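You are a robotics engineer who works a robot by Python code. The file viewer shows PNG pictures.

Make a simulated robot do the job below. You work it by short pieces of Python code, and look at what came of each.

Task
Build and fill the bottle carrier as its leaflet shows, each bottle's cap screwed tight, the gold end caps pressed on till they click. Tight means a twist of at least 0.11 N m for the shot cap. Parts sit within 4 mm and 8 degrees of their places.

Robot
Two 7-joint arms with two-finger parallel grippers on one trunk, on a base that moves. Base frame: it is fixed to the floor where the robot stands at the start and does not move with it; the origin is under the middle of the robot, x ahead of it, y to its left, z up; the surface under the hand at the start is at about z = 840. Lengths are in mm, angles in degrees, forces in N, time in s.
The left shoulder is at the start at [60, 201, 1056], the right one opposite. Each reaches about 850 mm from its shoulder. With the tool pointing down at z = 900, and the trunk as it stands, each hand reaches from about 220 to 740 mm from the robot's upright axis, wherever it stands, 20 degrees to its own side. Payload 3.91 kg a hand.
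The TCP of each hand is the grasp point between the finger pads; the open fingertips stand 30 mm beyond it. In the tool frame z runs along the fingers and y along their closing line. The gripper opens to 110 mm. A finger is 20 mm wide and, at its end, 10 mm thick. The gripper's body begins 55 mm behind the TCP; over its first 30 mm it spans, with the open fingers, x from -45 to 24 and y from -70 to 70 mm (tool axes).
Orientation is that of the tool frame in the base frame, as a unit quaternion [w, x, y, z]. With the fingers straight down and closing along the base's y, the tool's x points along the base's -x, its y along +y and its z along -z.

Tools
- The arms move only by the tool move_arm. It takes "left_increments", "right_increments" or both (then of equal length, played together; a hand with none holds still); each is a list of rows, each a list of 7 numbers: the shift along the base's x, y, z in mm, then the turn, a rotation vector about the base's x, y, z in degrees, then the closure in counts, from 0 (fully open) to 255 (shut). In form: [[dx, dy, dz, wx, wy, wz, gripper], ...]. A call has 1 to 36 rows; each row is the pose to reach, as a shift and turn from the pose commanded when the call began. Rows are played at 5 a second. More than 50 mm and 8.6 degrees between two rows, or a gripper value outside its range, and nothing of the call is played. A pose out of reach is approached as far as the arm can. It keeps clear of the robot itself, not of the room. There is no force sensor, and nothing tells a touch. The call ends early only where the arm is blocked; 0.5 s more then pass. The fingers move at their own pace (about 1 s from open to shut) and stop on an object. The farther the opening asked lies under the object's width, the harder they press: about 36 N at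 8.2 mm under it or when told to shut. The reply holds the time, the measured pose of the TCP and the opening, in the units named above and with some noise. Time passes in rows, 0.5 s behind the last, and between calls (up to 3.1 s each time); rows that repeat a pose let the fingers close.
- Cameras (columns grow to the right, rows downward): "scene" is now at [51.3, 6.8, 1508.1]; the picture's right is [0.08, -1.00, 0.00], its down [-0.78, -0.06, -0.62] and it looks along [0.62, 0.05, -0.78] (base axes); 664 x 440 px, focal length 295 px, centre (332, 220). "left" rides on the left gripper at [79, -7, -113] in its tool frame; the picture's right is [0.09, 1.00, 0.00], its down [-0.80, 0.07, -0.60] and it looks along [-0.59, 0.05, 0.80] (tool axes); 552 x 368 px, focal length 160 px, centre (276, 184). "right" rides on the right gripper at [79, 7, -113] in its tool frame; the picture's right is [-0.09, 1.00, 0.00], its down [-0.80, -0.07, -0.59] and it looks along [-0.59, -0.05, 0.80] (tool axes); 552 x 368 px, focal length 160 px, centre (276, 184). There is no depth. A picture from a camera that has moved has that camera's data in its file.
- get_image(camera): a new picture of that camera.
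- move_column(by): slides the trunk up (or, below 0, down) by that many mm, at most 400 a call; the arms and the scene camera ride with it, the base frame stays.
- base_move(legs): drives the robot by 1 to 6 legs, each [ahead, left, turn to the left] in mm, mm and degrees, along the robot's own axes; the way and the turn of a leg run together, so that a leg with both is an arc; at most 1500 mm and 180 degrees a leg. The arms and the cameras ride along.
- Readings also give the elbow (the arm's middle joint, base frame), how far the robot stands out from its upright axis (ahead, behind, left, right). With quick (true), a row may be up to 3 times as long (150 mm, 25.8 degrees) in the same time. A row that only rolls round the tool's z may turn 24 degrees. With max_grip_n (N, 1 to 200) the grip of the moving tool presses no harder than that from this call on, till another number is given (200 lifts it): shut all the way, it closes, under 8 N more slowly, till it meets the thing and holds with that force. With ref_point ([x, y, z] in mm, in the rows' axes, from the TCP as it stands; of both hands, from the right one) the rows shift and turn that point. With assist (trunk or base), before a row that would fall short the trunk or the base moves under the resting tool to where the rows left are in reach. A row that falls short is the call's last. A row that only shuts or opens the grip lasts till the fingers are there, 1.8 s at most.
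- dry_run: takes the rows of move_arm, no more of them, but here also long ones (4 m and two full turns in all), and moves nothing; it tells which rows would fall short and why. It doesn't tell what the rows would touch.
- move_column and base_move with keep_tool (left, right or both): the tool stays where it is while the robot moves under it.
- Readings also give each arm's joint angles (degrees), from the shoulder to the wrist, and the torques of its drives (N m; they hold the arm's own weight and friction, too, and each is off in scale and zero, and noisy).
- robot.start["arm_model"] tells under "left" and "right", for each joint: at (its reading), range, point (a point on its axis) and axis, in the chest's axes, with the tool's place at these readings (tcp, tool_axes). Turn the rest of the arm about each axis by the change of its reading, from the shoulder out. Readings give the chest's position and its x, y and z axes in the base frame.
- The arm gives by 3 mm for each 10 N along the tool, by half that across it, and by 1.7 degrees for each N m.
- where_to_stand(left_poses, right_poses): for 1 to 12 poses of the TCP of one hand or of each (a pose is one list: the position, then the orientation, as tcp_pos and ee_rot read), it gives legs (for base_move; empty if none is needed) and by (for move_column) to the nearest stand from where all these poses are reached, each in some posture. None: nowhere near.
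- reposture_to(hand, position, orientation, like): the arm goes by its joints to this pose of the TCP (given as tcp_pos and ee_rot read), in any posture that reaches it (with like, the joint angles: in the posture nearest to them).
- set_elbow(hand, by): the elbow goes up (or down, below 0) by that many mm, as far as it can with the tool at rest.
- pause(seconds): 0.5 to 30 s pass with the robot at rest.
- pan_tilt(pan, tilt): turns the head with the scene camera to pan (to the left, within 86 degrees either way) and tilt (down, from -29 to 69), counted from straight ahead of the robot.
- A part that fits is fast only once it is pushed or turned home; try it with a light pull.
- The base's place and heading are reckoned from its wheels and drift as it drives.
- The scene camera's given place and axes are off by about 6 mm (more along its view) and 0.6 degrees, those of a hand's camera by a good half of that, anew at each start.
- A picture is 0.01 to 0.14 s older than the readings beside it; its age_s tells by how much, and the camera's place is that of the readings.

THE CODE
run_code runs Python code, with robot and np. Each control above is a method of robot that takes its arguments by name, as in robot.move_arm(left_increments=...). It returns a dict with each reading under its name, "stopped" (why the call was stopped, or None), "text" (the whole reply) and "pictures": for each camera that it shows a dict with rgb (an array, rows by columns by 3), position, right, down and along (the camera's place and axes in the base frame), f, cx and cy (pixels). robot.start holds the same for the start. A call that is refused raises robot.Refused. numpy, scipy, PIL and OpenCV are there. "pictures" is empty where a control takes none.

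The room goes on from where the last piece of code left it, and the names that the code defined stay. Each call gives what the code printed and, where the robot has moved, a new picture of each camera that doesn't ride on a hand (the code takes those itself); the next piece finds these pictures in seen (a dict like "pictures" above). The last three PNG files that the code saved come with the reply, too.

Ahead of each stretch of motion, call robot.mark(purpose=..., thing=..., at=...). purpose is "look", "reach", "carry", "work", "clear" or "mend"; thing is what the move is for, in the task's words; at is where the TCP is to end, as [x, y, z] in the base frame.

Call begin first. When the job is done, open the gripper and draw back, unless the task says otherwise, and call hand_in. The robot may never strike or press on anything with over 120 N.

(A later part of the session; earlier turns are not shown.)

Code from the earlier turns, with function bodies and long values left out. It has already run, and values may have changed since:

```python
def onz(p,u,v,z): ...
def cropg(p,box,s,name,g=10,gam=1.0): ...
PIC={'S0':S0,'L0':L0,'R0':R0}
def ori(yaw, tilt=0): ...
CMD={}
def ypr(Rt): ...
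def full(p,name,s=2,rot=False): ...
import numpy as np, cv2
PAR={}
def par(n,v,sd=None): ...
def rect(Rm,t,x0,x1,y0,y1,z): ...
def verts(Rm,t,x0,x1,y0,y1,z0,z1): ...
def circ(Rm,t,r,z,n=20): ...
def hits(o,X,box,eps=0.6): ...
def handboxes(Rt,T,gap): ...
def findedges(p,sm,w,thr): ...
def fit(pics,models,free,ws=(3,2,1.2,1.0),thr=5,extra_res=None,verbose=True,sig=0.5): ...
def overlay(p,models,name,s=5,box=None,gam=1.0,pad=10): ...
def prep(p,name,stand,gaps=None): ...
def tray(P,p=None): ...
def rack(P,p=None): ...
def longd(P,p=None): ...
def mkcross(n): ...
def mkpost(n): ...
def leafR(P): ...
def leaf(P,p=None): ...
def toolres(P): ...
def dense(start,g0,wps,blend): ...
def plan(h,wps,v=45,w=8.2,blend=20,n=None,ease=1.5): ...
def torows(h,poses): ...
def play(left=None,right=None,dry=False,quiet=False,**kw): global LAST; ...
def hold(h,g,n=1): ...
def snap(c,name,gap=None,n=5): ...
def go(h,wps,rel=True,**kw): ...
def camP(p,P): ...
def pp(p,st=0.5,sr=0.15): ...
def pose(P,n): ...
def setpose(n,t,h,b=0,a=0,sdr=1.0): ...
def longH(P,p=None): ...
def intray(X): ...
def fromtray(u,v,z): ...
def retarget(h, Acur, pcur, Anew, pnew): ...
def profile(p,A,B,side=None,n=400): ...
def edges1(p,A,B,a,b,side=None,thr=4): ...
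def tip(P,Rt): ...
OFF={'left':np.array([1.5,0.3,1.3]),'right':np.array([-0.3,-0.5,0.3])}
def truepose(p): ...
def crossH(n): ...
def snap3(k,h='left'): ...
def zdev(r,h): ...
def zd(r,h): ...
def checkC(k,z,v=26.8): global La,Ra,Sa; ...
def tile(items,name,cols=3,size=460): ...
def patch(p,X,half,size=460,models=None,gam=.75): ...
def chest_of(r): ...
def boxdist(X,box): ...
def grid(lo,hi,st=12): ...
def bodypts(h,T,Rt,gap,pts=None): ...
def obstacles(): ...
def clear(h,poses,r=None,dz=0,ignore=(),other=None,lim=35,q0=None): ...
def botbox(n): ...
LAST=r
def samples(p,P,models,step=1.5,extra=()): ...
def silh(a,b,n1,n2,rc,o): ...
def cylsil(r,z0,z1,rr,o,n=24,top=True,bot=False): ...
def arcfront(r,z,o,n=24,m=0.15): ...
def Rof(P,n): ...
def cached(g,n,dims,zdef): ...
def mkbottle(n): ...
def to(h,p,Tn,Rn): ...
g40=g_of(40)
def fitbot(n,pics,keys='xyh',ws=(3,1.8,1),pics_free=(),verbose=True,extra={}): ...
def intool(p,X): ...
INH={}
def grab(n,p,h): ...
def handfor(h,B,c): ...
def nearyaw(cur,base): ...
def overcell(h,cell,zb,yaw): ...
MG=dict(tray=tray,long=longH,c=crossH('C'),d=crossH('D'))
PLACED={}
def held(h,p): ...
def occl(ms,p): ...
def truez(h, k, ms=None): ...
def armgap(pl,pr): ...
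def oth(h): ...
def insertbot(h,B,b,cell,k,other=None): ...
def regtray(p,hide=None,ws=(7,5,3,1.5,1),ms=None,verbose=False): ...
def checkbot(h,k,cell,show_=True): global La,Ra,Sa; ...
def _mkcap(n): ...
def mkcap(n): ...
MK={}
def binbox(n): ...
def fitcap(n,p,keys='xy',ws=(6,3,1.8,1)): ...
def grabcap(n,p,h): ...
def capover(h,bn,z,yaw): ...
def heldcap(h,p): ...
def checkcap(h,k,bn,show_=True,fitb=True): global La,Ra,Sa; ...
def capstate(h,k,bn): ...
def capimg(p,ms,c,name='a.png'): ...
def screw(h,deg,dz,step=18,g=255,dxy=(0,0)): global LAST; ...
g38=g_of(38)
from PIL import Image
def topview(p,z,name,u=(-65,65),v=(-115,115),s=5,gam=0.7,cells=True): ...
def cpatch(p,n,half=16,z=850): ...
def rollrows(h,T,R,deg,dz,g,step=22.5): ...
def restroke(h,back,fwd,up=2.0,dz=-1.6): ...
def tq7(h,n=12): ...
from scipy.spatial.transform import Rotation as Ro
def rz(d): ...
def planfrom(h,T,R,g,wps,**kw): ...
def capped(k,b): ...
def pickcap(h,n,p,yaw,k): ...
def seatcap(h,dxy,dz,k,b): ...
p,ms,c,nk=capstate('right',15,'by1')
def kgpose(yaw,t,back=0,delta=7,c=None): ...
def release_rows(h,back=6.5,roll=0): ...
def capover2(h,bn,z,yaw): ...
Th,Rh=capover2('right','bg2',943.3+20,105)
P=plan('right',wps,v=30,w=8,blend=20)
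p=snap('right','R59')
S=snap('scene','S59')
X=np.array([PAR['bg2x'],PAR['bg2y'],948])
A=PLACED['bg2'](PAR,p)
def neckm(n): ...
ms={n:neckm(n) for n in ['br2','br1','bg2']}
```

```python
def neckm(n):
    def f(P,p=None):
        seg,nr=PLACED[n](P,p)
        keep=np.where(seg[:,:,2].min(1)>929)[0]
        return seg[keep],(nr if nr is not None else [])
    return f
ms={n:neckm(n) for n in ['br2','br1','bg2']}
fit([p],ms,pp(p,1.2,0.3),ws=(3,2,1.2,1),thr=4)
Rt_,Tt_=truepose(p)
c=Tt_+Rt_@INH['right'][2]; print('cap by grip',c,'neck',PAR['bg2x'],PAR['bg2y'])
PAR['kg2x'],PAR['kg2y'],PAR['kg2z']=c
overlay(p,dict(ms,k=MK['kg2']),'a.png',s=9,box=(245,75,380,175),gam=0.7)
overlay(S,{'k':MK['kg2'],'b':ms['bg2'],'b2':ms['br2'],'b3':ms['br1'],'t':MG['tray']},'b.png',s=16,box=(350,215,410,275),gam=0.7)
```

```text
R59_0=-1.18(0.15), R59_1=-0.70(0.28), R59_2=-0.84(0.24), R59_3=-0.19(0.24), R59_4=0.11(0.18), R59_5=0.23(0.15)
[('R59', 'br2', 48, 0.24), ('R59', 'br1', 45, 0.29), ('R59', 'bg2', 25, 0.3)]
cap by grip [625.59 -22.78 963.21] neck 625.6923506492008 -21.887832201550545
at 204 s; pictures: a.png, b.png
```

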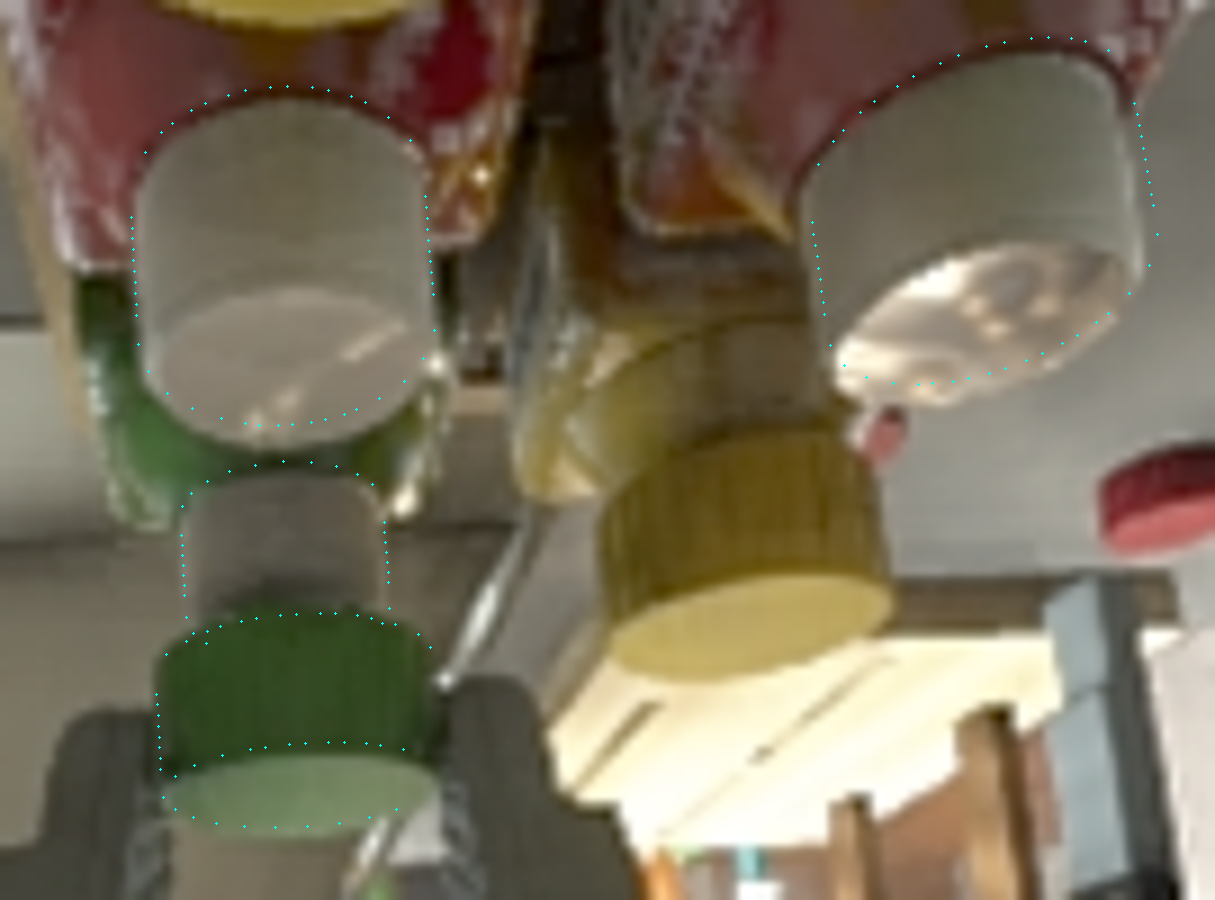

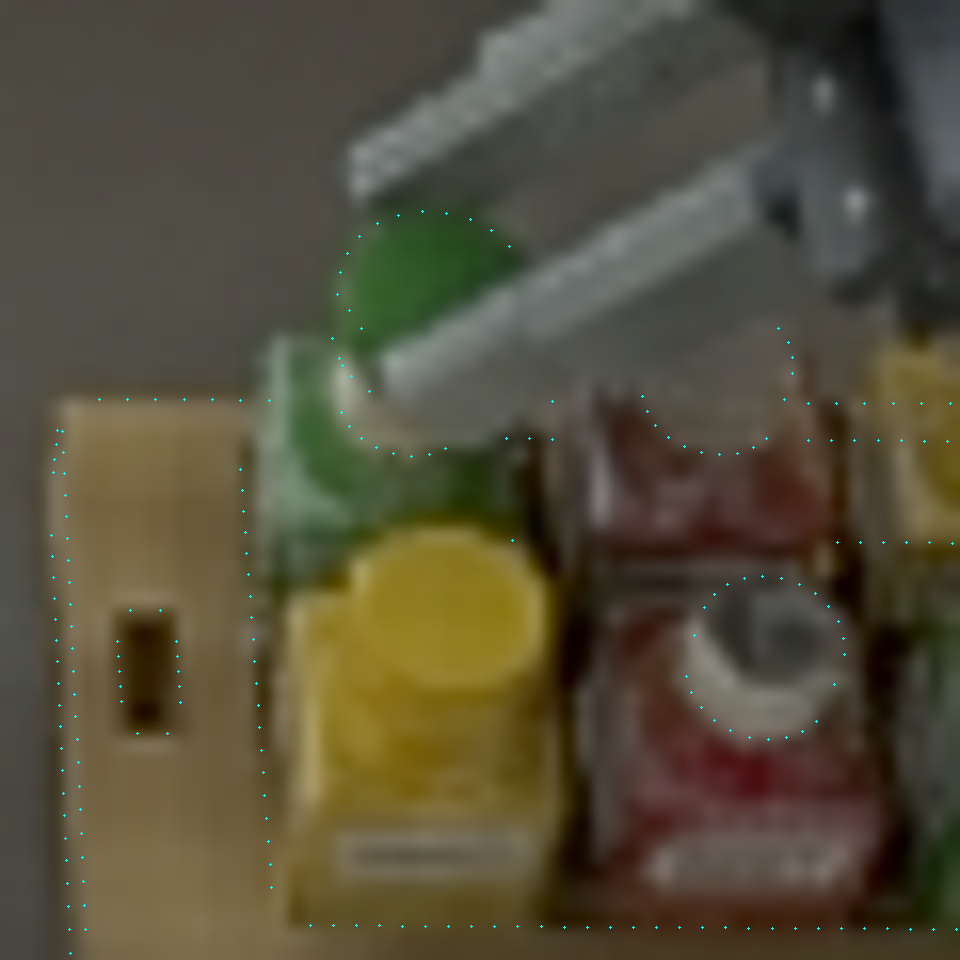

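```python
T0,R0=CMD['right']
robot.mark(purpose='carry',thing='green cap onto the far left green bottle',at=[float(x) for x in T0+[0.2,0.8,-13]])
P=plan('right',[(T0+[0.2,0.8,-4],R0,255),(T0+[0.2,0.8,-14],R0,255)],v=5,blend=2)
r=play(right=P)
p=snap('right','R60')
fit([p],ms,pp(p,1.2,0.3),ws=(3,2,1.2,1),thr=4)
Rt_,Tt_=truepose(p)
c=Tt_+Rt_@INH['right'][2]; print('cap by grip',c,'neck',PAR['bg2x'],PAR['bg2y'])
PAR['kg2x'],PAR['kg2y'],PAR['kg2z']=c
overlay(p,dict(ms,k=MK['kg2']),'a.png',s=9,box=(245,85,380,185),gam=0.7)
```

```text
t 205.6 stopped None
right read [629.8 -34.8 970.5] cam [629.29 -35.34 970.69] ypr [105.44 -44.45  -0.35] gap 30.0 q [ 33.  60.  44.  86. -18.  52. -89.] elbow [ 465. -375. 1251.]
   dev [-1.34  1.13  4.34] read-dev [-0.82  1.67  4.15] rot [ 0.18 -0.22  0.19] tq [ -3.49 -19.3    2.53  -2.59  -0.17   0.05   0.01]
base [108.9, -14.7, 8.1] chest [107.2, -12.0, 1144.0]
R60_0=0.49(0.17), R60_1=-1.68(0.27), R60_2=-0.03(0.21), R60_3=-0.31(0.21), R60_4=0.36(0.19), R60_5=0.12(0.20)
[('R60', 'br2', 41, 0.19), ('R60', 'br1', 38, 0.36), ('R60', 'bg2', 24, 0.45)]
cap by grip [625.42 -21.7  953.09] neck 625.6923506492008 -21.887832201550545
at 206 s; pictures: scene, a.png
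```

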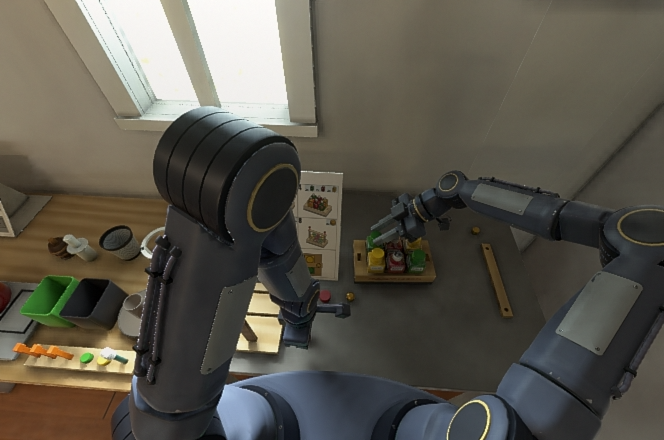

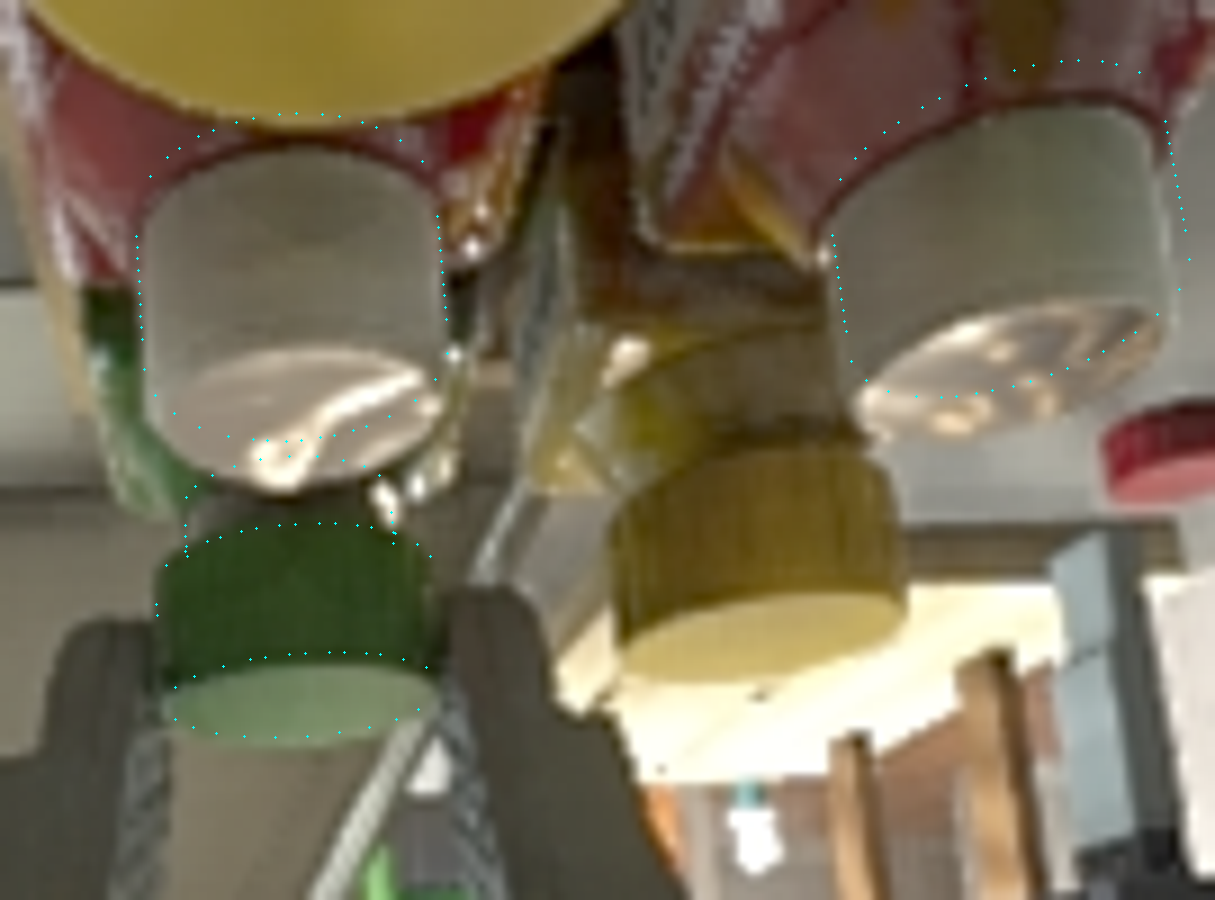

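```python
for k in pp(p,3.0,0.3): PAR[k]=0
PAR['R60_2']=-2.7
print({k:round(v,2) for k,v in PAR.items() if k.startswith('ky1')})
PAR['ky1x'],PAR['ky1y'],PAR['ky1z']=573.8,-32.3,945.4
ms2={'br2':ms['br2'],'br1':ms['br1'],'ky1':MK['ky1']}
fit([p],ms2,pp(p,3.0,0.3)+['br1x','br1y'][:0],ws=(2,1.5,1),thr=4)
Rt_,Tt_=truepose(p)
c=Tt_+Rt_@INH['right'][2]; print('cap by grip',c,'neck',PAR['bg2x'],PAR['bg2y'])
PAR['kg2x'],PAR['kg2y'],PAR['kg2z']=c
overlay(p,dict(ms2,k=MK['kg2']),'a.png',s=9,box=(245,85,380,185),gam=0.7)
```

```text
{'ky1x': 574.79, 'ky1y': -33.06, 'ky1z': 945.54, 'ky1b': 0.0, 'ky1a': 0.0, 'ky1h': 0.0}
R60_0=-0.12(0.15), R60_1=-1.14(0.29), R60_2=-2.19(0.23), R60_3=-0.19(0.20), R60_4=-0.45(0.16), R60_5=0.10(0.17)
[('R60', 'br2', 51, 0.23), ('R60', 'br1', 47, 0.4), ('R60', 'ky1', 47, 0.36)]
cap by grip [625.07 -21.12 950.9 ] neck 625.6923506492008 -21.887832201550545
at 206 s; pictures: a.png
```

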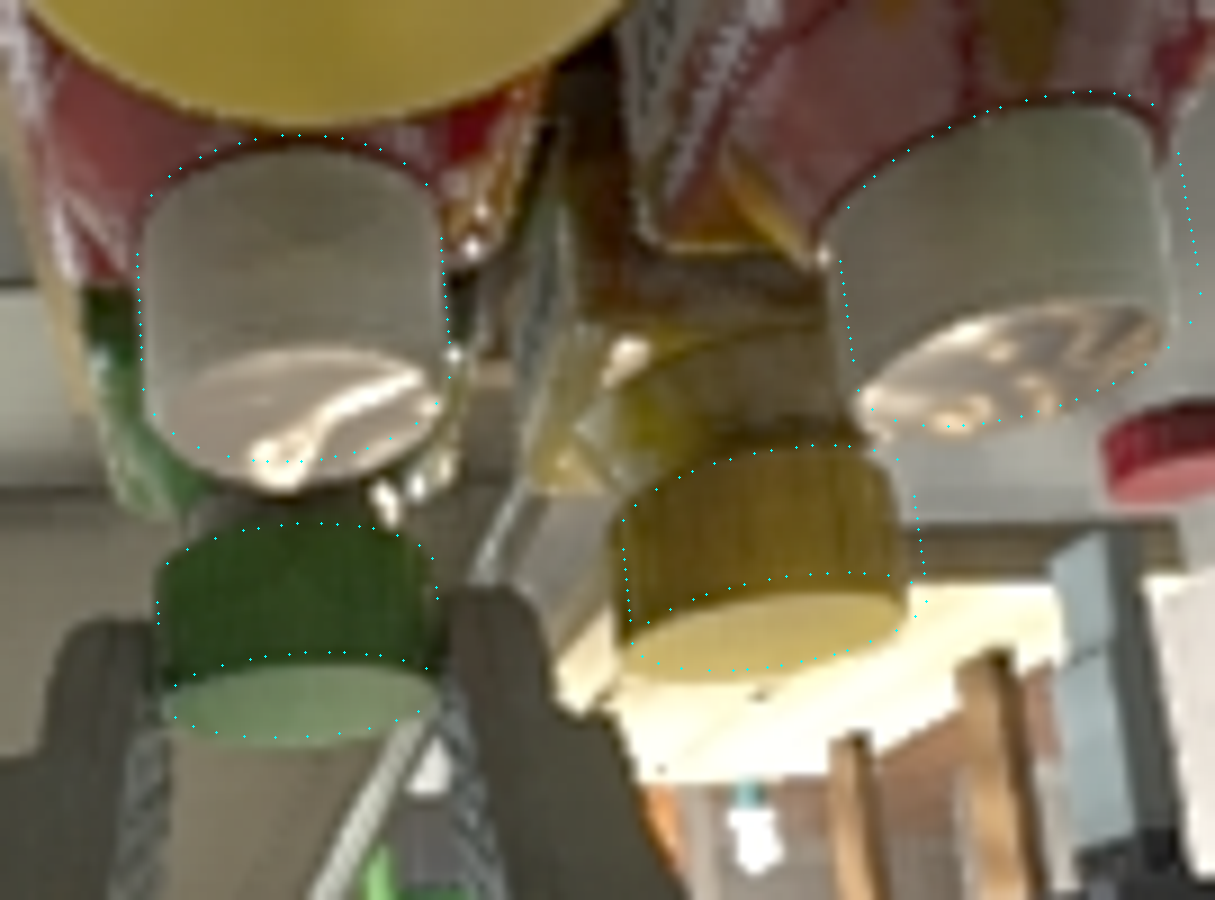

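```python
Tv=np.array([625.7,-21.9,969.5])
import io,contextlib
qq=np.array(LAST['right_joint angles']) if 'right_joint angles' in LAST else None
for y in (240,230,220,210,200,-60,-70,-80,-90,-100,-110):
    print(y,end=' ')
    q0=np.array([10,46,27,95,-49,56,-100.-(y-160)]) if y>0 else np.array([-30,50,-30,95,10,45,60.-y-60])
    clear('right',[(Tv,ori(y),255)],q0=q0,lim=50,ignore=('bg2','bg2n','br2','by2','br1','br2n','by2n','br1n'))
print(robot.start['arm_model']['right'])
```

```text
240 right 1 rows; ik err 0.0 min elbow 88.0 J7 -172.0 -172.0 end [  22.   72.   66.   88.  -80.   85. -172.] {'cam-leaf': (3, 0), 'cambar-leaf': (33, 0)}
230 right 1 rows; ik err 0.0 min elbow 88.0 J7 -172.0 -172.0 end [   6.   55.   32.   88.  -53.   63. -172.] {'cam-leaf': (14, 0), 'cambar-leaf': (40, 0)}
220 right 1 rows; ik err 0.0 min elbow 88.0 J7 -164.0 -164.0 end [   3.   54.   28.   88.  -50.   61. -164.] {'body-leaf': (45, 0), 'cam-leaf': (28, 0)}
210 right 1 rows; ik err 0.0 min elbow 88.0 J7 -154.0 -154.0 end [   3.   54.   28.   88.  -50.   61. -154.] {'body-leaf': (39, 0), 'cam-leaf': (42, 0)}
200 right 1 rows; ik err 0.0 min elbow 88.0 J7 -144.0 -144.0 end [   3.   54.   28.   88.  -50.   61. -144.] {'body-leaf': (37, 0)}
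-60 right 1 rows; ik err 0.0 min elbow 88.0 J7 75.0 75.0 end [-37.  55. -35.  88.  11.  48.  75.] {'body-leaf': (49, 0), 'cam-leaf': (47, 0)}
-70 right 1 rows; ik err 0.0 min elbow 88.0 J7 85.0 85.0 end [-37.  55. -35.  88.  11.  48.  85.] {'cam-leaf': (33, 0)}
-80 right 1 rows; ik err 0.0 min elbow 88.0 J7 95.0 95.0 end [-37.  55. -35.  88.  11.  48.  95.] {'cam-leaf': (21, 0), 'cambar-leaf': (46, 0)}
-90 right 1 rows; ik err 0.0 min elbow 88.0 J7 105.0 105.0 end [-37.  55. -35.  88.  11.  48. 105.] {'cam-leaf': (9, 0), 'cambar-leaf': (38, 0)}
-100 right 1 rows; ik err 0.0 min elbow 88.0 J7 115.0 115.0 end [-37.  55. -35.  88.  11.  48. 115.] {'cam-leaf': (-1, 0), 'cambar-leaf': (32, 0)}
-110 right 1 rows; ik err 0.0 min elbow 88.0 J7 125.0 125.0 end [-37.  55. -35.  88.  11.  48. 125.] {'cam-leaf': (-3, 0), 'cambar-leaf': (30, 0)}
{'at': [-23.05, 10.46, 7.01, 105.33, -19.17, 75.49, 36.74], 'range': [[-129.0, 129.0], [-84.0, 118.0], [-147.0, 147.0], [2.0, 152.0], [-164.0, 164.0], [-115.0, 115.0], [-172.0, 172.0]], 'point': [[58.7, -146.5, -150.9], [58.5, -201.7, 0.3], [75.3, -229.1, 96.4], [114.5, -293.2, 320.8], [192.0, -235.4, 295.9], [356.7, -112.5, 243.1], [356.8, -112.5, 173.1]], 'axis': [[0.0013, 0.3432, -0.9393], [-0.392, 0.8643, 0.3152], [0.1656, -0.2707, 0.9483], [-0.4996, 0.806, 0.3174], [0.7763, 0.5792, -0.249], [-0.5982, 0.8014, -0.0008], [0.0017, 0.0003, -1.0]], 'slides': [False, False, False, False, False, False, False], 'tcp': [357.1, -112.4, 38.1], 'tool_axes': [[-1.0, 0.0, -0.0017], [0.0, 1.0, 0.0003], [0.0017, 0.0003, -1.0]]}
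at 206 s; pictures: none, as the robot has not moved
```

```python
T0,R0=CMD['right']
nk=np.array([625.7,-21.9,0])
P0=[(T0+[0,0,2],R0,255),(T0+[0,0,2.5],R0,g40)]
T1=P0[-1][0]
def at_tip(z,R,off=0): 
    return tip(nk+[0,0,z],R)-OFF['right']
wps=[(T1+[0,0,14],ori(108,42),g40),(at_tip(962,ori(135,22)),ori(135,22),g40),(at_tip(960,ori(178,3)),ori(178,3),g40),(at_tip(956,ori(219)),ori(219),g40)]
P=planfrom('right',T1,R0,g40,wps,v=20,w=14,blend=10)
for x in P0+P: print(np.round(x[0],1),np.round(ypr(x[1]),1),round(x[2]),np.round(x[0]+x[1][:,2]*30,1))
qq=clear('right',P0+P,other='left',lim=45)
play(right=P0+P,dry=True)
```

```text
[630.6 -36.5 968.3] [105.  -44.3   0. ] 255 [625.2 -16.2 946.9]
[630.6 -36.5 968.8] [105.  -44.3   0. ] 162 [625.2 -16.2 947.4]
[630.6 -36.5 975.3] [106.4 -43.3  -0. ] 162 [624.8 -16.7 953.4]
[631.6 -34.6 984.7] [116.3 -36.4  -1.2] 162 [624.3 -18.4 960.5]
[633.  -31.9 987.3] [127.1 -28.3  -1.2] 162 [625.  -20.2 960.9]
[633.7 -29.3 989.3] [138.1 -20.8  -0.5] 162 [625.9 -22.  961.2]
[631.9 -27.  989.4] [150.7 -15.3  -1.7] 162 [625.4 -22.4 960.4]
[630.  -24.8 989.4] [163.1  -9.7  -1.7] 162 [625.5 -22.4 959.8]
[628.2 -22.5 989.4] [175.3  -4.3  -0.5] 162 [626.  -22.1 959.5]
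[627.4 -21.9 988.4] [-171.4   -2.2   -0.2] 162 [626.2 -22.  958.5]
[626.8 -21.9 987.1] [-157.9   -1.2   -0.3] 162 [626.2 -22.  957.1]
[626.4 -21.9 985.9] [-145.5   -0.3   -0.1] 162 [626.2 -22.  955.9]
[626.2 -21.9 985.5] [-141.    0.    0.] 162 [626.2 -21.9 955.5]
right 13 rows; ik err 0.0 min elbow 77.0 J7 -158.0 -88.0 end [  12.   57.   44.   87.  -60.   70. -158.] {'body-leaf': (40, 10), 'body-br2n': (44, 0), 'fing-br1': (36, 1), 'fing-br2': (35, 0), 'fing-by2': (22, 1), 'fing-bg2': (21, 0), 'fing-br2n': (11, 7), 'fing-bg2n': (0, 0), 'fing-by2n': (7, 1), 'fing-br1n': (23, 1), 'cam-leaf': (29, 12), 'cam-by1n': (34, 0)}
13 rows every row is in reach
at 206 s; pictures: scene
```

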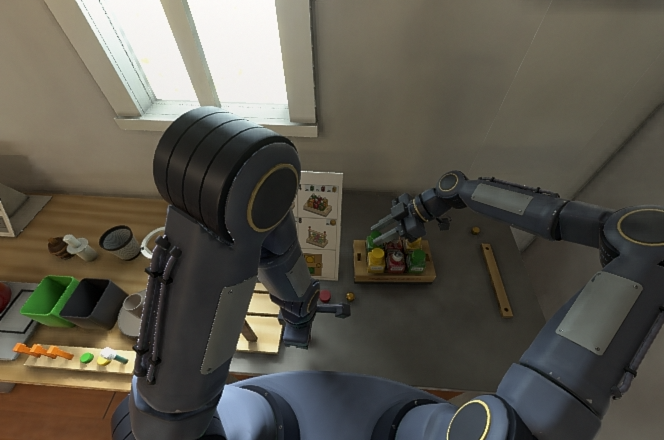

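```python
robot.mark(purpose='clear',thing='green cap set on the far left bottle',at=[float(x) for x in T1])
r=play(right=P0,quiet=True)
INH.pop('right',None)
robot.mark(purpose='reach',thing='green cap on the far left bottle, upright grip for screwing',at=[625.7,-21.9,970.])
r=play(right=P,quick=True)
p=snap('right','R61')
regtray(p)
PAR['kg2x'],PAR['kg2y'],PAR['kg2z']=625.7,-21.9,950.3
fit([p],{'kg2':MK['kg2']},['kg2x','kg2y'],ws=(3,2,1.2,1),thr=3)
print(intool(p,np.array([PAR['kg2x'],PAR['kg2y'],950.3])))
c=np.array([PAR['kg2x'],PAR['kg2y'],950.3])
capimg(p,dict(MG,kg2=MK['kg2'],b=PLACED['bg2']),c)
```

```text
t 209.1 stopped None
right read [626.7 -22.6 986.3] cam [623.71 -22.56 986.  ] ypr [-140.94   -0.51    0.06] gap 40.5 q [  11.   57.   44.   87.  -60.   71. -158.] elbow [ 485. -281. 1301.]
   dev [-2.49 -0.66  0.5 ] read-dev [ 0.5 -0.7  0.8] rot [-0.37  0.36  0.06] tq [ -4.98 -21.75   3.91  -4.13  -0.03   0.14  -0.01]
base [108.9, -14.7, 8.1] chest [107.7, -11.6, 1144.4]
R61 pic shift [0.92, 0.57, -1.11, -0.39, -0.6, 0.04]
kg2x=625.44(0.17), kg2y=-22.14(0.20)
[('R61', 'kg2', 45, 0.28)]
[ 0.7   0.18 34.59]
at 209 s; pictures: scene, a.png
```

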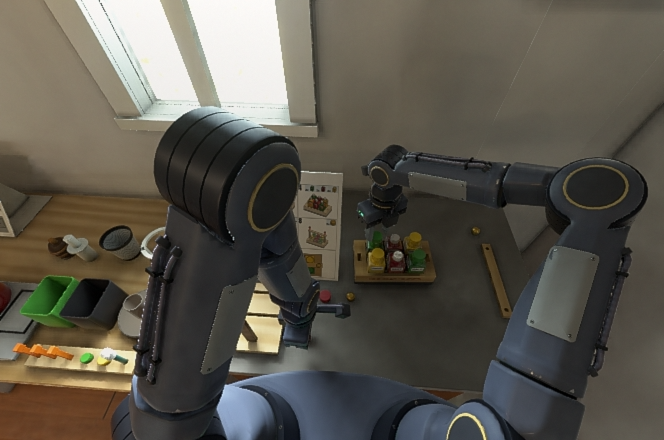

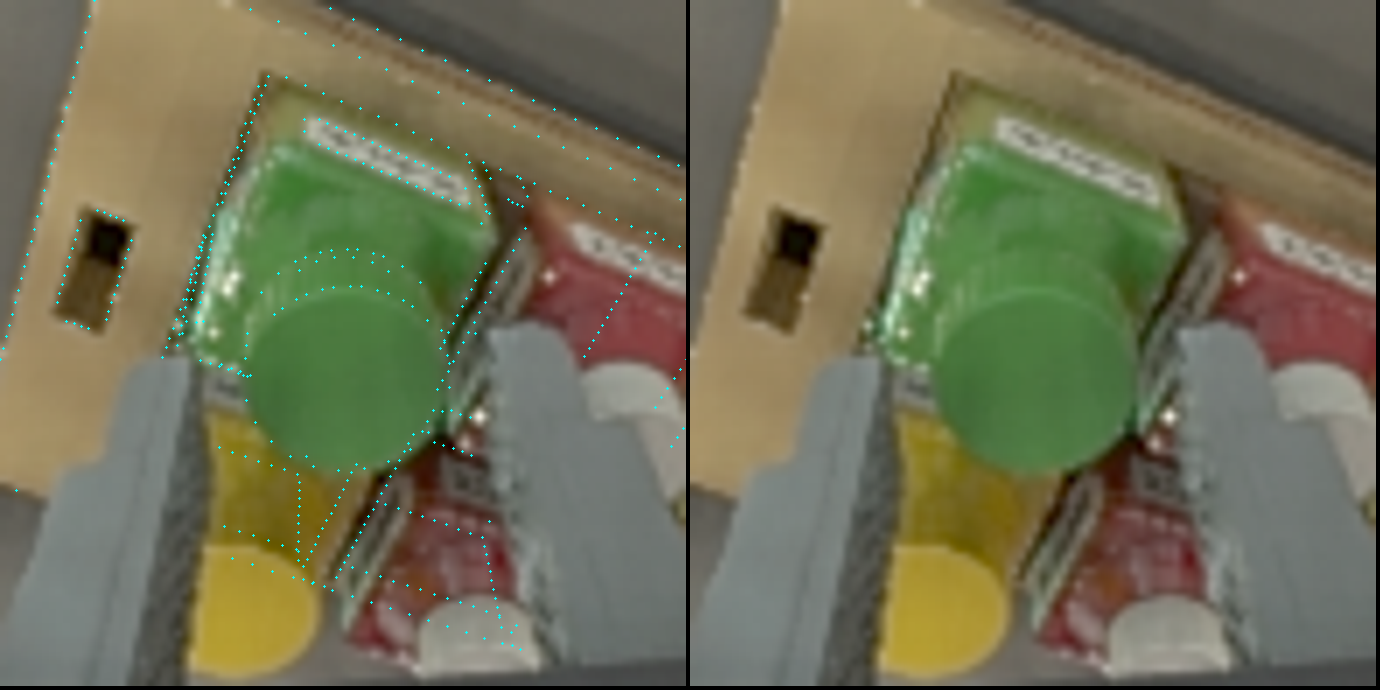

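```python
T0,R0=CMD['right']
Rt_,Tt_=truepose(p)
d=Rt_@np.array([0.5,0.15,15.4]); T1=T0+d; print(d)
P=plan('right',[(T1,R0,g38)],v=9)+[(T1,R0,255)]
r=play(right=P,quiet=True,max_grip_n=12)
p=snap('right','R62'); regtray(p)
Rt_,Tt_=truepose(p); INH['right']=('kg2',Rt_.T.copy(),np.array([0,0,19.2]))
print(r['right_finger_gap'],r['right_tcp_pos'])
assert 29<r['right_finger_gap']<32
robot.mark(purpose='work',thing='screw the green cap on the far left bottle',at=[float(x) for x in T1])
T2=T1+[0,0,-2.5]
P=[(T2,R0,255)]+rollrows('right',T2,R0,296,-1.8,255,step=23)
r=play(right=P)
p,ms_,c,nk=capstate('right',16,'bg2')
capimg(p,ms_,c)
```

```text
[  0.55  -0.01 -15.4 ]
R62 pic shift [0.89, -0.78, -1.21, -0.33, -0.6, 0.09]
30.5 [627.1, -22.1, 972.3]
t 214.4 stopped None
right read [626.2 -20.4 968.5] cam [625.35 -22.67 968.45] ypr [-76.89   0.19  -0.02] gap 30.3 q [-25.  51. -15.  88. -10.  48. 107.] elbow [ 425. -137. 1383.]
   dev [-1.39 -0.76  2.64] read-dev [-0.55  1.51  2.7 ] rot [0.18 0.06 0.11] tq [ -4.35 -17.27  -0.41  -4.68   0.01  -0.1    0.14]
base [108.9, -14.7, 8.1] chest [106.2, -11.0, 1145.2]
Rc16 pic shift [0.81, 0.79, -0.15, -0.12, -0.26, -0.09]
cap-neck [ 0.36 -0.43  5.88] by grip [0.52 0.07 5.79] neck in tray [ 26.42  51.61 943.3 ] bottle yaw off -0.8
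at 214 s; pictures: scene, a.png
```

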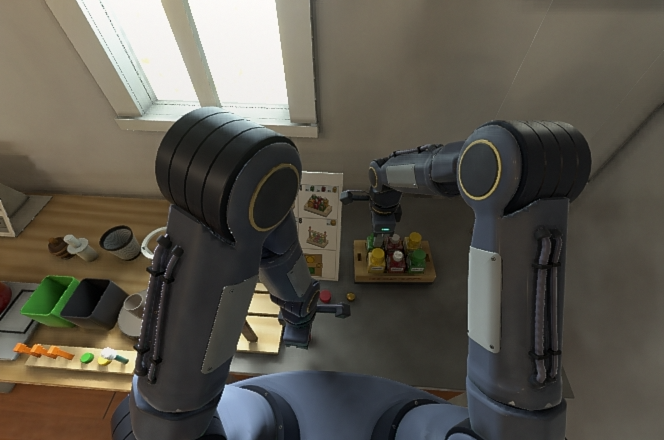

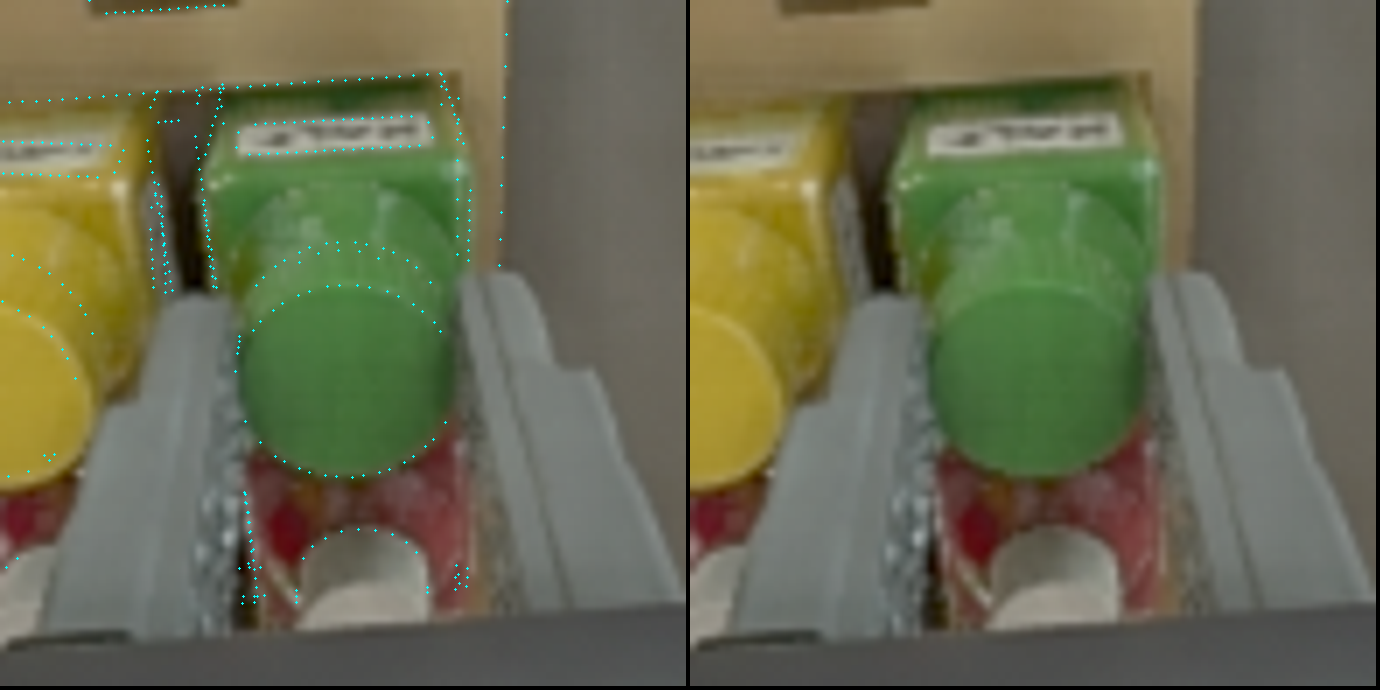

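```python
P=restroke('right',295,295,up=2.2,dz=-2.5)
r=play(right=P)
p,ms_,c,nk=capstate('right',17,'bg2')
topview(p,917.2,'a.png',u=(-75,75));
```

```text
30 rows
t 222.3 stopped None
right read [626.  -22.5 967.4] cam [625.79 -23.15 967.1 ] ypr [-77.01  -0.36  -0.03] gap 30.3 q [-25.  51. -15.  88. -11.  48. 108.] elbow [ 424. -138. 1381.]
   dev [-0.96 -1.24  1.6 ] read-dev [-0.75 -0.59  1.9 ] rot [-0.36 -0.05 -0.01] tq [ -5.75 -22.32   0.61  -7.78   0.2   -0.36   0.3 ]
base [108.9, -14.7, 8.1] chest [107.1, -12.2, 1144.9]
Rc17 pic shift [0.9, 0.17, -1.21, -0.02, 0.19, -0.08]
cap-neck [ 1.12 -0.4   3.36] by grip [ 1.85 -1.99  3.39] neck in tray [ 25.68  52.6  943.3 ] bottle yaw off -6.1
at 222 s; pictures: scene, a.png
```

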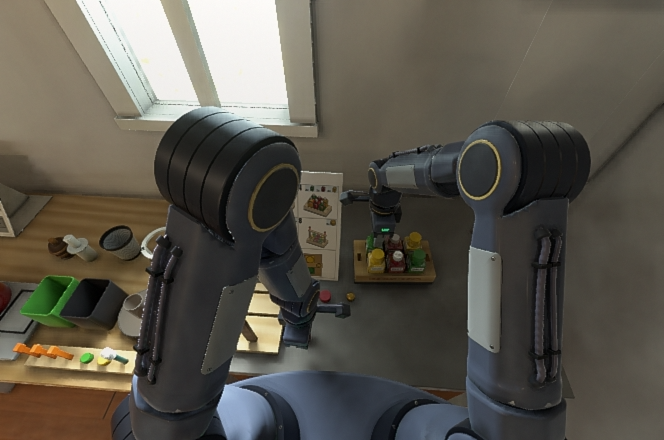

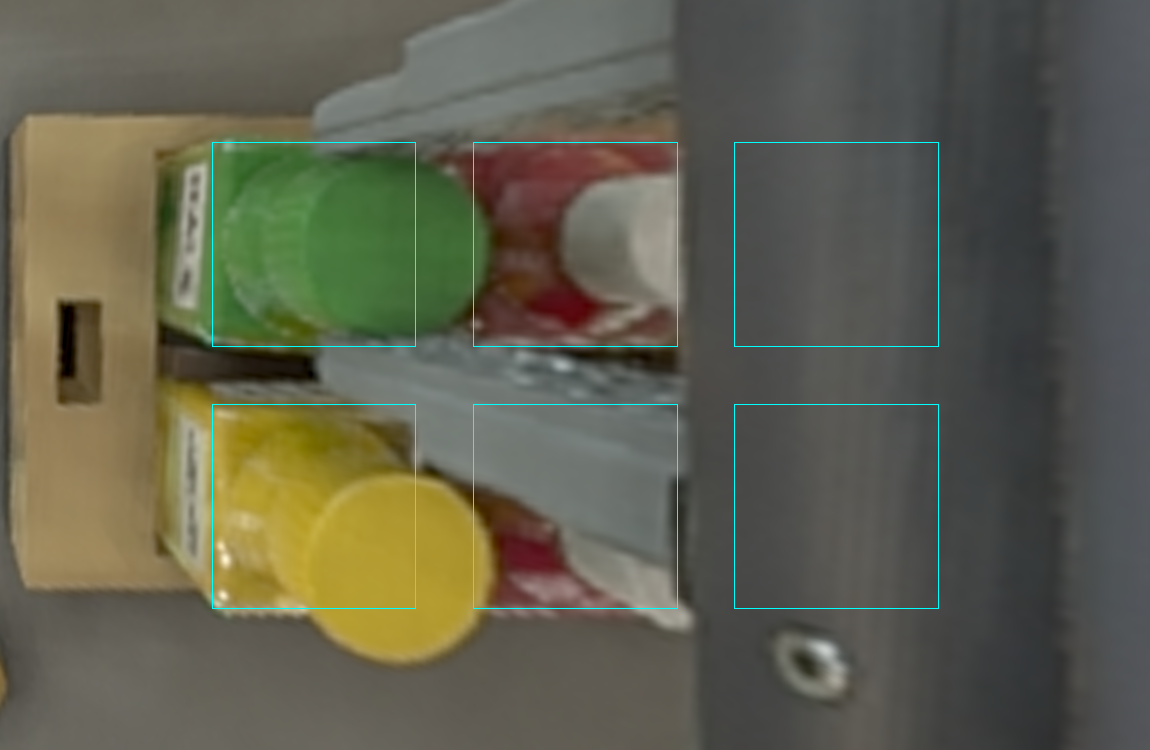

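```python
pl=snap('left','L63'); S=snap('scene','S63')
fitcap('kr1',pl); print(intool(pl,np.array([PAR['kr1x'],PAR['kr1y'],853.7])))
tile([cpatch(pl,'kr1',26),cpatch(pl,'kr2',30),cpatch(S,'kr2',14)],'a.png')
q47=camP(PIC['R47'],PAR)
cropg(PIC['R47'],(65,100,135,175),10,'b.png',g=5,gam=0.7)
cropg(PIC['R45'],(425,90,485,150),12,'c.png',g=5,gam=0.7)
```

```text
kr1x=365.02(0.19), kr1y=111.97(0.20)
[('L63', 'kr1', 34, 0.23)]
[-2.03 -0.76 47.78]
at 222 s; pictures: a.png, b.png, c.png
```

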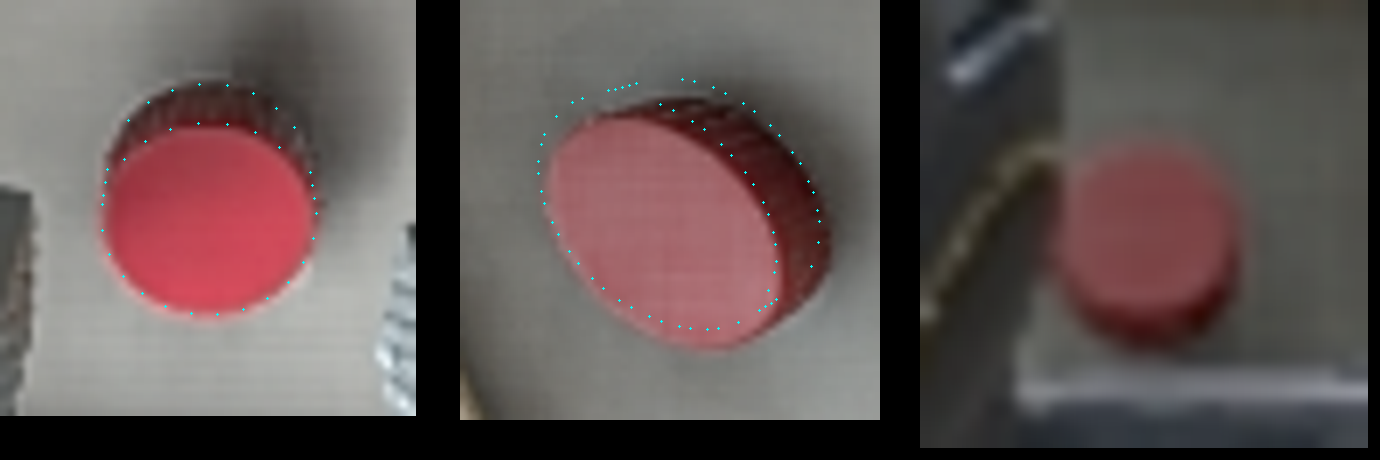

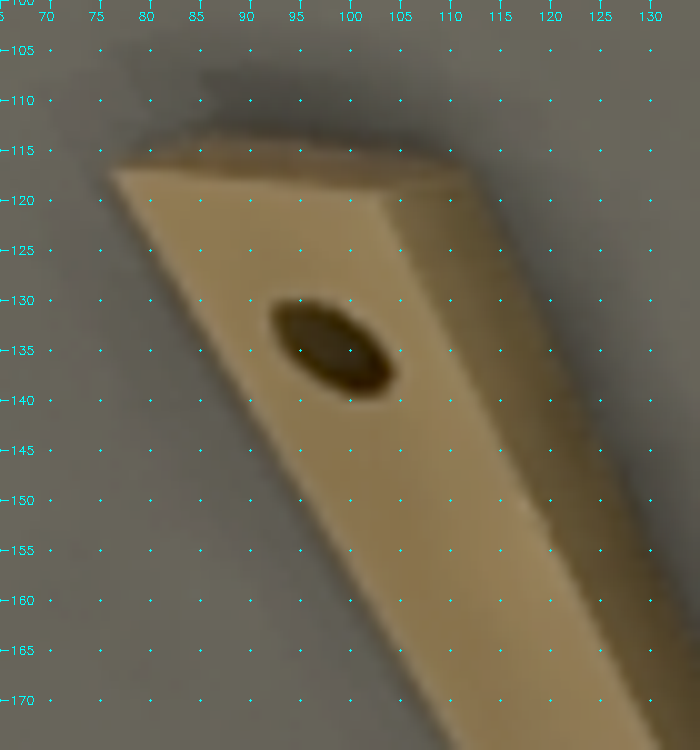

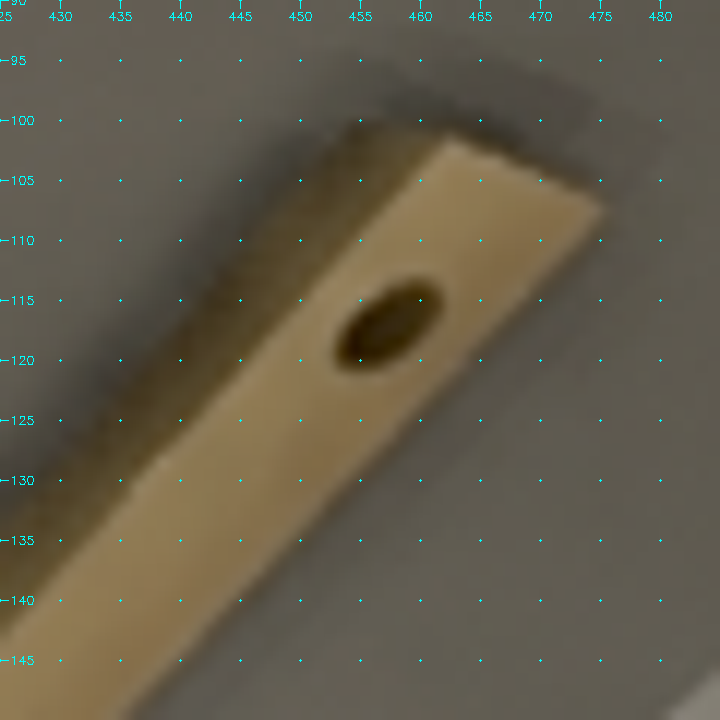

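```python
A=MK['kr1'](PAR,pl); print(type(A),[type(a) for a in A], A[1] if len(A)>1 else None)
A=MG['tray'](PAR,pl); print(type(A[1]), A[1] if not isinstance(A[1],list) else (len(A[1]),A[1][0]))
print(pose(PAR,'kg2'))
q45=camP(PIC['R45'],PAR)
for z in (850.5,852.5):
    print(z,[np.round(onz(q47,*uv,z),1) for uv in [(76,117),(103,119),(98.3,134.7)]],[np.round(onz(q45,*uv,z),1) for uv in [(462.3,101),(475.5,107.3),(457.4,117)]])
print(onz(q47,112,117.5,840.5),onz(q45,455.5,100,840.5))
```

```text
<class 'tuple'> [<class 'numpy.ndarray'>, <class 'NoneType'>] None
<class 'list'> (4, (array([[ 0.98, -0.2 ,  0.  ],
       [ 0.2 ,  0.98,  0.  ],
       [ 0.  ,  0.  ,  1.  ]]), array([610.33, -77.84,   0.  ]), (-56.43075929766182, -105.92602361393052, 835), (-48.43091254393875, 105.92602361393052, 885.4011884559822)))
(array([[1., 0., 0.],
       [0., 1., 0.],
       [0., 0., 1.]]), array([625.91, -21.51, 946.66]))
850.5 [array([ 524. , -392. ,  850.5]), array([ 519.2, -367.4,  850.5]), array([ 538.2, -377.7,  850.5])] [array([ 734. , -332.4,  850.5]), array([ 737. , -356.2,  850.5]), array([ 719.2, -347.1,  850.5])]
852.5 [array([ 522.9, -389.9,  852.5]), array([ 518.2, -365.5,  852.5]), array([ 537. , -375.7,  852.5])] [array([ 733.4, -330.3,  852.5]), array([ 736.4, -353.9,  852.5]), array([ 718.7, -345. ,  852.5])]
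[ 520.32 -367.09  840.5 ] [ 733.85 -332.95  840.5 ]
at 222 s; pictures: none, as the robot has not moved
```

```python
def eul(h,b=0,a=0): return Ro.from_euler('ZYX',[h,b,a],degrees=True).as_matrix()
def boxedges(R,t,lo,hi,cam,margin=1.0):
    lo=np.array(lo,float);hi=np.array(hi,float); c=R.T@(cam-t)
    vis={(ax,s):((c[ax]-hi[ax]) if s else (lo[ax]-c[ax]))>0 for ax in range(3) for s in (0,1)}
    segs=[]
    for ax in range(3):
        o=[i for i in range(3) if i!=ax]
        for s0 in (0,1):
            for s1 in (0,1):
                if not(vis[(o[0],s0)] or vis[(o[1],s1)]): continue
                a=np.zeros(3);b=np.zeros(3); a[ax]=lo[ax]+margin;b[ax]=hi[ax]-margin
                for k,s in zip(o,(s0,s1)): a[k]=b[k]=hi[k] if s else lo[k]
                segs.append([R@a+t,R@b+t])
    return segs
def ring(R,t,c,r,n=16,a0=0,a1=360):
    an=np.radians(np.linspace(a0,a1,n+1)); P_=np.array([[c[0]+r*np.cos(a),c[1]+r*np.sin(a),c[2]] for a in an])@R.T+t
    return [[P_[i],P_[i+1]] for i in range(n)]
def mhandle(P,p=None):
    R=eul(P['hah'],P['hab'],P['haa']); t=np.array([P['hax'],P['hay'],P['haz']])
    cam=np.array(p['position'],float)
    s=boxedges(R,t,(-P['haL']/2,-P['haW']/2,-P['haT']),(P['haL']/2,P['haW']/2,0),cam)
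    if P.get('haskipbot',1): s=[e for e in s if not all((R.T@(x-t))[2]<-P['haT']+0.01 for x in e)]
    for sg in (-1,1): s+=ring(R,t,(sg*P['has'],0,0),P['har'],12)
    return np.array(s),None
for k,v,sd in [('hax',628.5,20),('hay',-361.5,20),('haz',851.5,5),('hah',9.6,5),('hab',0,2),('haa',0,2),('haL',218,10),('haW',24.5,5),('haT',11,3),('has',92.5,5),('har',4.5,2)]: par(k,v,sd)
MH={'ha':mhandle}
hp=[]
for k,pc_ in PIC.items():
    if 'cam' not in pc_ or 'position' not in pc_: continue
    if k[0]=='R' and (k in('R45','R46','R47','R48','Rc15','R51','R52','R53','Rc13','R44')): hp.append(pc_)
hp+= [PIC['S59']]
tile([patch(x,np.array([628,-361,851.]),95 if x['cam']!='scene' else 50,models=MH) for x in hp],'a.png',cols=4,size=340)
print([x['name'] for x in hp])
```

```text
Traceback (most recent call last):
  File "code133", line 32, in <module>
    tile([patch(x,np.array([628,-361,851.]),95 if x['cam']!='scene' else 50,models=MH) for x in hp],'a.png',cols=4,size=340)
          ~~~~~^^^^^^^^^^^^^^^^^^^^^^^^^^^^^^^^^^^^^^^^^^^^^^^^^^^^^^^^^^^^^^^^^^^^^^^
  File "code40", line 10, in patch
    if models: return overlay(p,models,None,s=s,box=box,gam=gam)
                      ~~~~~~~^^^^^^^^^^^^^^^^^^^^^^^^^^^^^^^^^^^
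TypeError: 'NoneType' object is not iterable
at 222 s; pictures: none, as the robot has not moved
```

```python
_mh=mhandle
def mhandle2(P,p=None):
    return _mh(P,p)[0],[]
MH={'ha':mhandle2}
def ov(p,ms,s=2,box=None,gam=0.7):
    return overlay(p,ms,None,s=s,box=box or (0,0,p['rgb'].shape[1],230 if p['cam']!='scene' else 440),gam=gam)
try:
    ims=[ov(PIC[k],MH) for k in ('R45','R47','R53')]
    W=max(i.width for i in ims); c_=Image.new('RGB',(W,sum(i.height for i in ims))); y=0
    for i in ims: c_.paste(i,(0,y)); y+=i.height
    c_.save('a.png')
except Exception as e:
    import traceback; traceback.print_exc()
```

```text
Traceback (most recent call last):
  File "code134", line 9, in <module>
    W=max(i.width for i in ims); c_=Image.new('RGB',(W,sum(i.height for i in ims))); y=0
  File "code134", line 9, in <genexpr>
    W=max(i.width for i in ims); c_=Image.new('RGB',(W,sum(i.height for i in ims))); y=0
          ^^^^^^^
AttributeError: 'numpy.ndarray' object has no attribute 'width'
at 222 s; pictures: none, as the robot has not moved
```

```python
def vstack(ims,name):
    W=max(i.shape[1] for i in ims)
    Image.fromarray(np.vstack([np.pad(i,((0,4),(0,W-i.shape[1]),(0,0))) for i in ims]).astype(np.uint8)).save(name)
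hp=[PIC[k] for k in ('R45','R46','R47','R48','R53','Rc13','S59')]
fr=['hax','hay','haz','hah','haL','haW','has','har']
for x in hp[2:4]: fr+=pp(x,0.8,0.2)
for x in hp[:2]: regtray(x)
fit(hp,MH,fr,ws=(4,2.5,1.5,1),thr=4)
vstack([ov(PIC['R45'],MH,s=5,box=(370,80,552,200)),ov(PIC['R47'],MH,s=5,box=(40,100,222,250))],'a.png')
```

```text
R45 pic shift [0.51, 0.13, -1.03, -0.34, -1.47, -0.02]
R46 pic shift [0.72, -0.19, -1.69, -0.38, -0.57, -0.11]
Traceback (most recent call last):
  File "code135", line 8, in <module>
    fit(hp,MH,fr,ws=(4,2.5,1.5,1),thr=4)
    ~~~^^^^^^^^^^^^^^^^^^^^^^^^^^^^^^^^^
IndexError: index 30 is out of bounds for axis 0 with size 30
at 222 s; pictures: none, as the robot has not moved
```

```python
VIS={}
def boxedges2(key,R,t,lo,hi,cam,margin=1.0,skip=()):
    lo=np.array(lo,float);hi=np.array(hi,float)
    if key not in VIS:
        c=R.T@(cam-t)
        VIS[key]={(ax,s):((c[ax]-hi[ax]) if s else (lo[ax]-c[ax]))>0 for ax in range(3) for s in (0,1)}
    vis=VIS[key]; segs=[]
    for ax in range(3):
        o=[i for i in range(3) if i!=ax]
        for s0 in (0,1):
            for s1 in (0,1):
                f0,f1=(o[0],s0),(o[1],s1)
                if not(vis[f0] or vis[f1]) or f0 in skip or f1 in skip: continue
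                a=np.zeros(3);b=np.zeros(3); a[ax]=lo[ax]+margin;b[ax]=hi[ax]-margin
                for k,s in zip(o,(s0,s1)): a[k]=b[k]=hi[k] if s else lo[k]
                segs.append([R@a+t,R@b+t])
    return segs
HSK=[(2,0)]
def mhandle(P,p=None):
    R=eul(P['hah'],P['hab'],P['haa']); t=np.array([P['hax'],P['hay'],P['haz']])
    s=boxedges2(('ha',p['name']),R,t,(-P['haL']/2,-P['haW']/2,-P['haT']),(P['haL']/2,P['haW']/2,0),np.array(p['position'],float),skip=HSK)
    for sg in (-1,1): s+=ring(R,t,(sg*P['has'],0,0),P['har'],12)
    return np.array(s),[]
MH={'ha':mhandle}
fit(hp,MH,fr,ws=(4,2.5,1.5,1),thr=4)
vstack([ov(PIC['R45'],MH,s=5,box=(370,80,552,200)),ov(PIC['R47'],MH,s=5,box=(40,100,222,250))],'a.png')
```

```text
Traceback (most recent call last):
  File "code136", line 25, in <module>
    fit(hp,MH,fr,ws=(4,2.5,1.5,1),thr=4)
    ~~~^^^^^^^^^^^^^^^^^^^^^^^^^^^^^^^^^
IndexError: index 30 is out of bounds for axis 0 with size 30
at 222 s; pictures: none, as the robot has not moved
```

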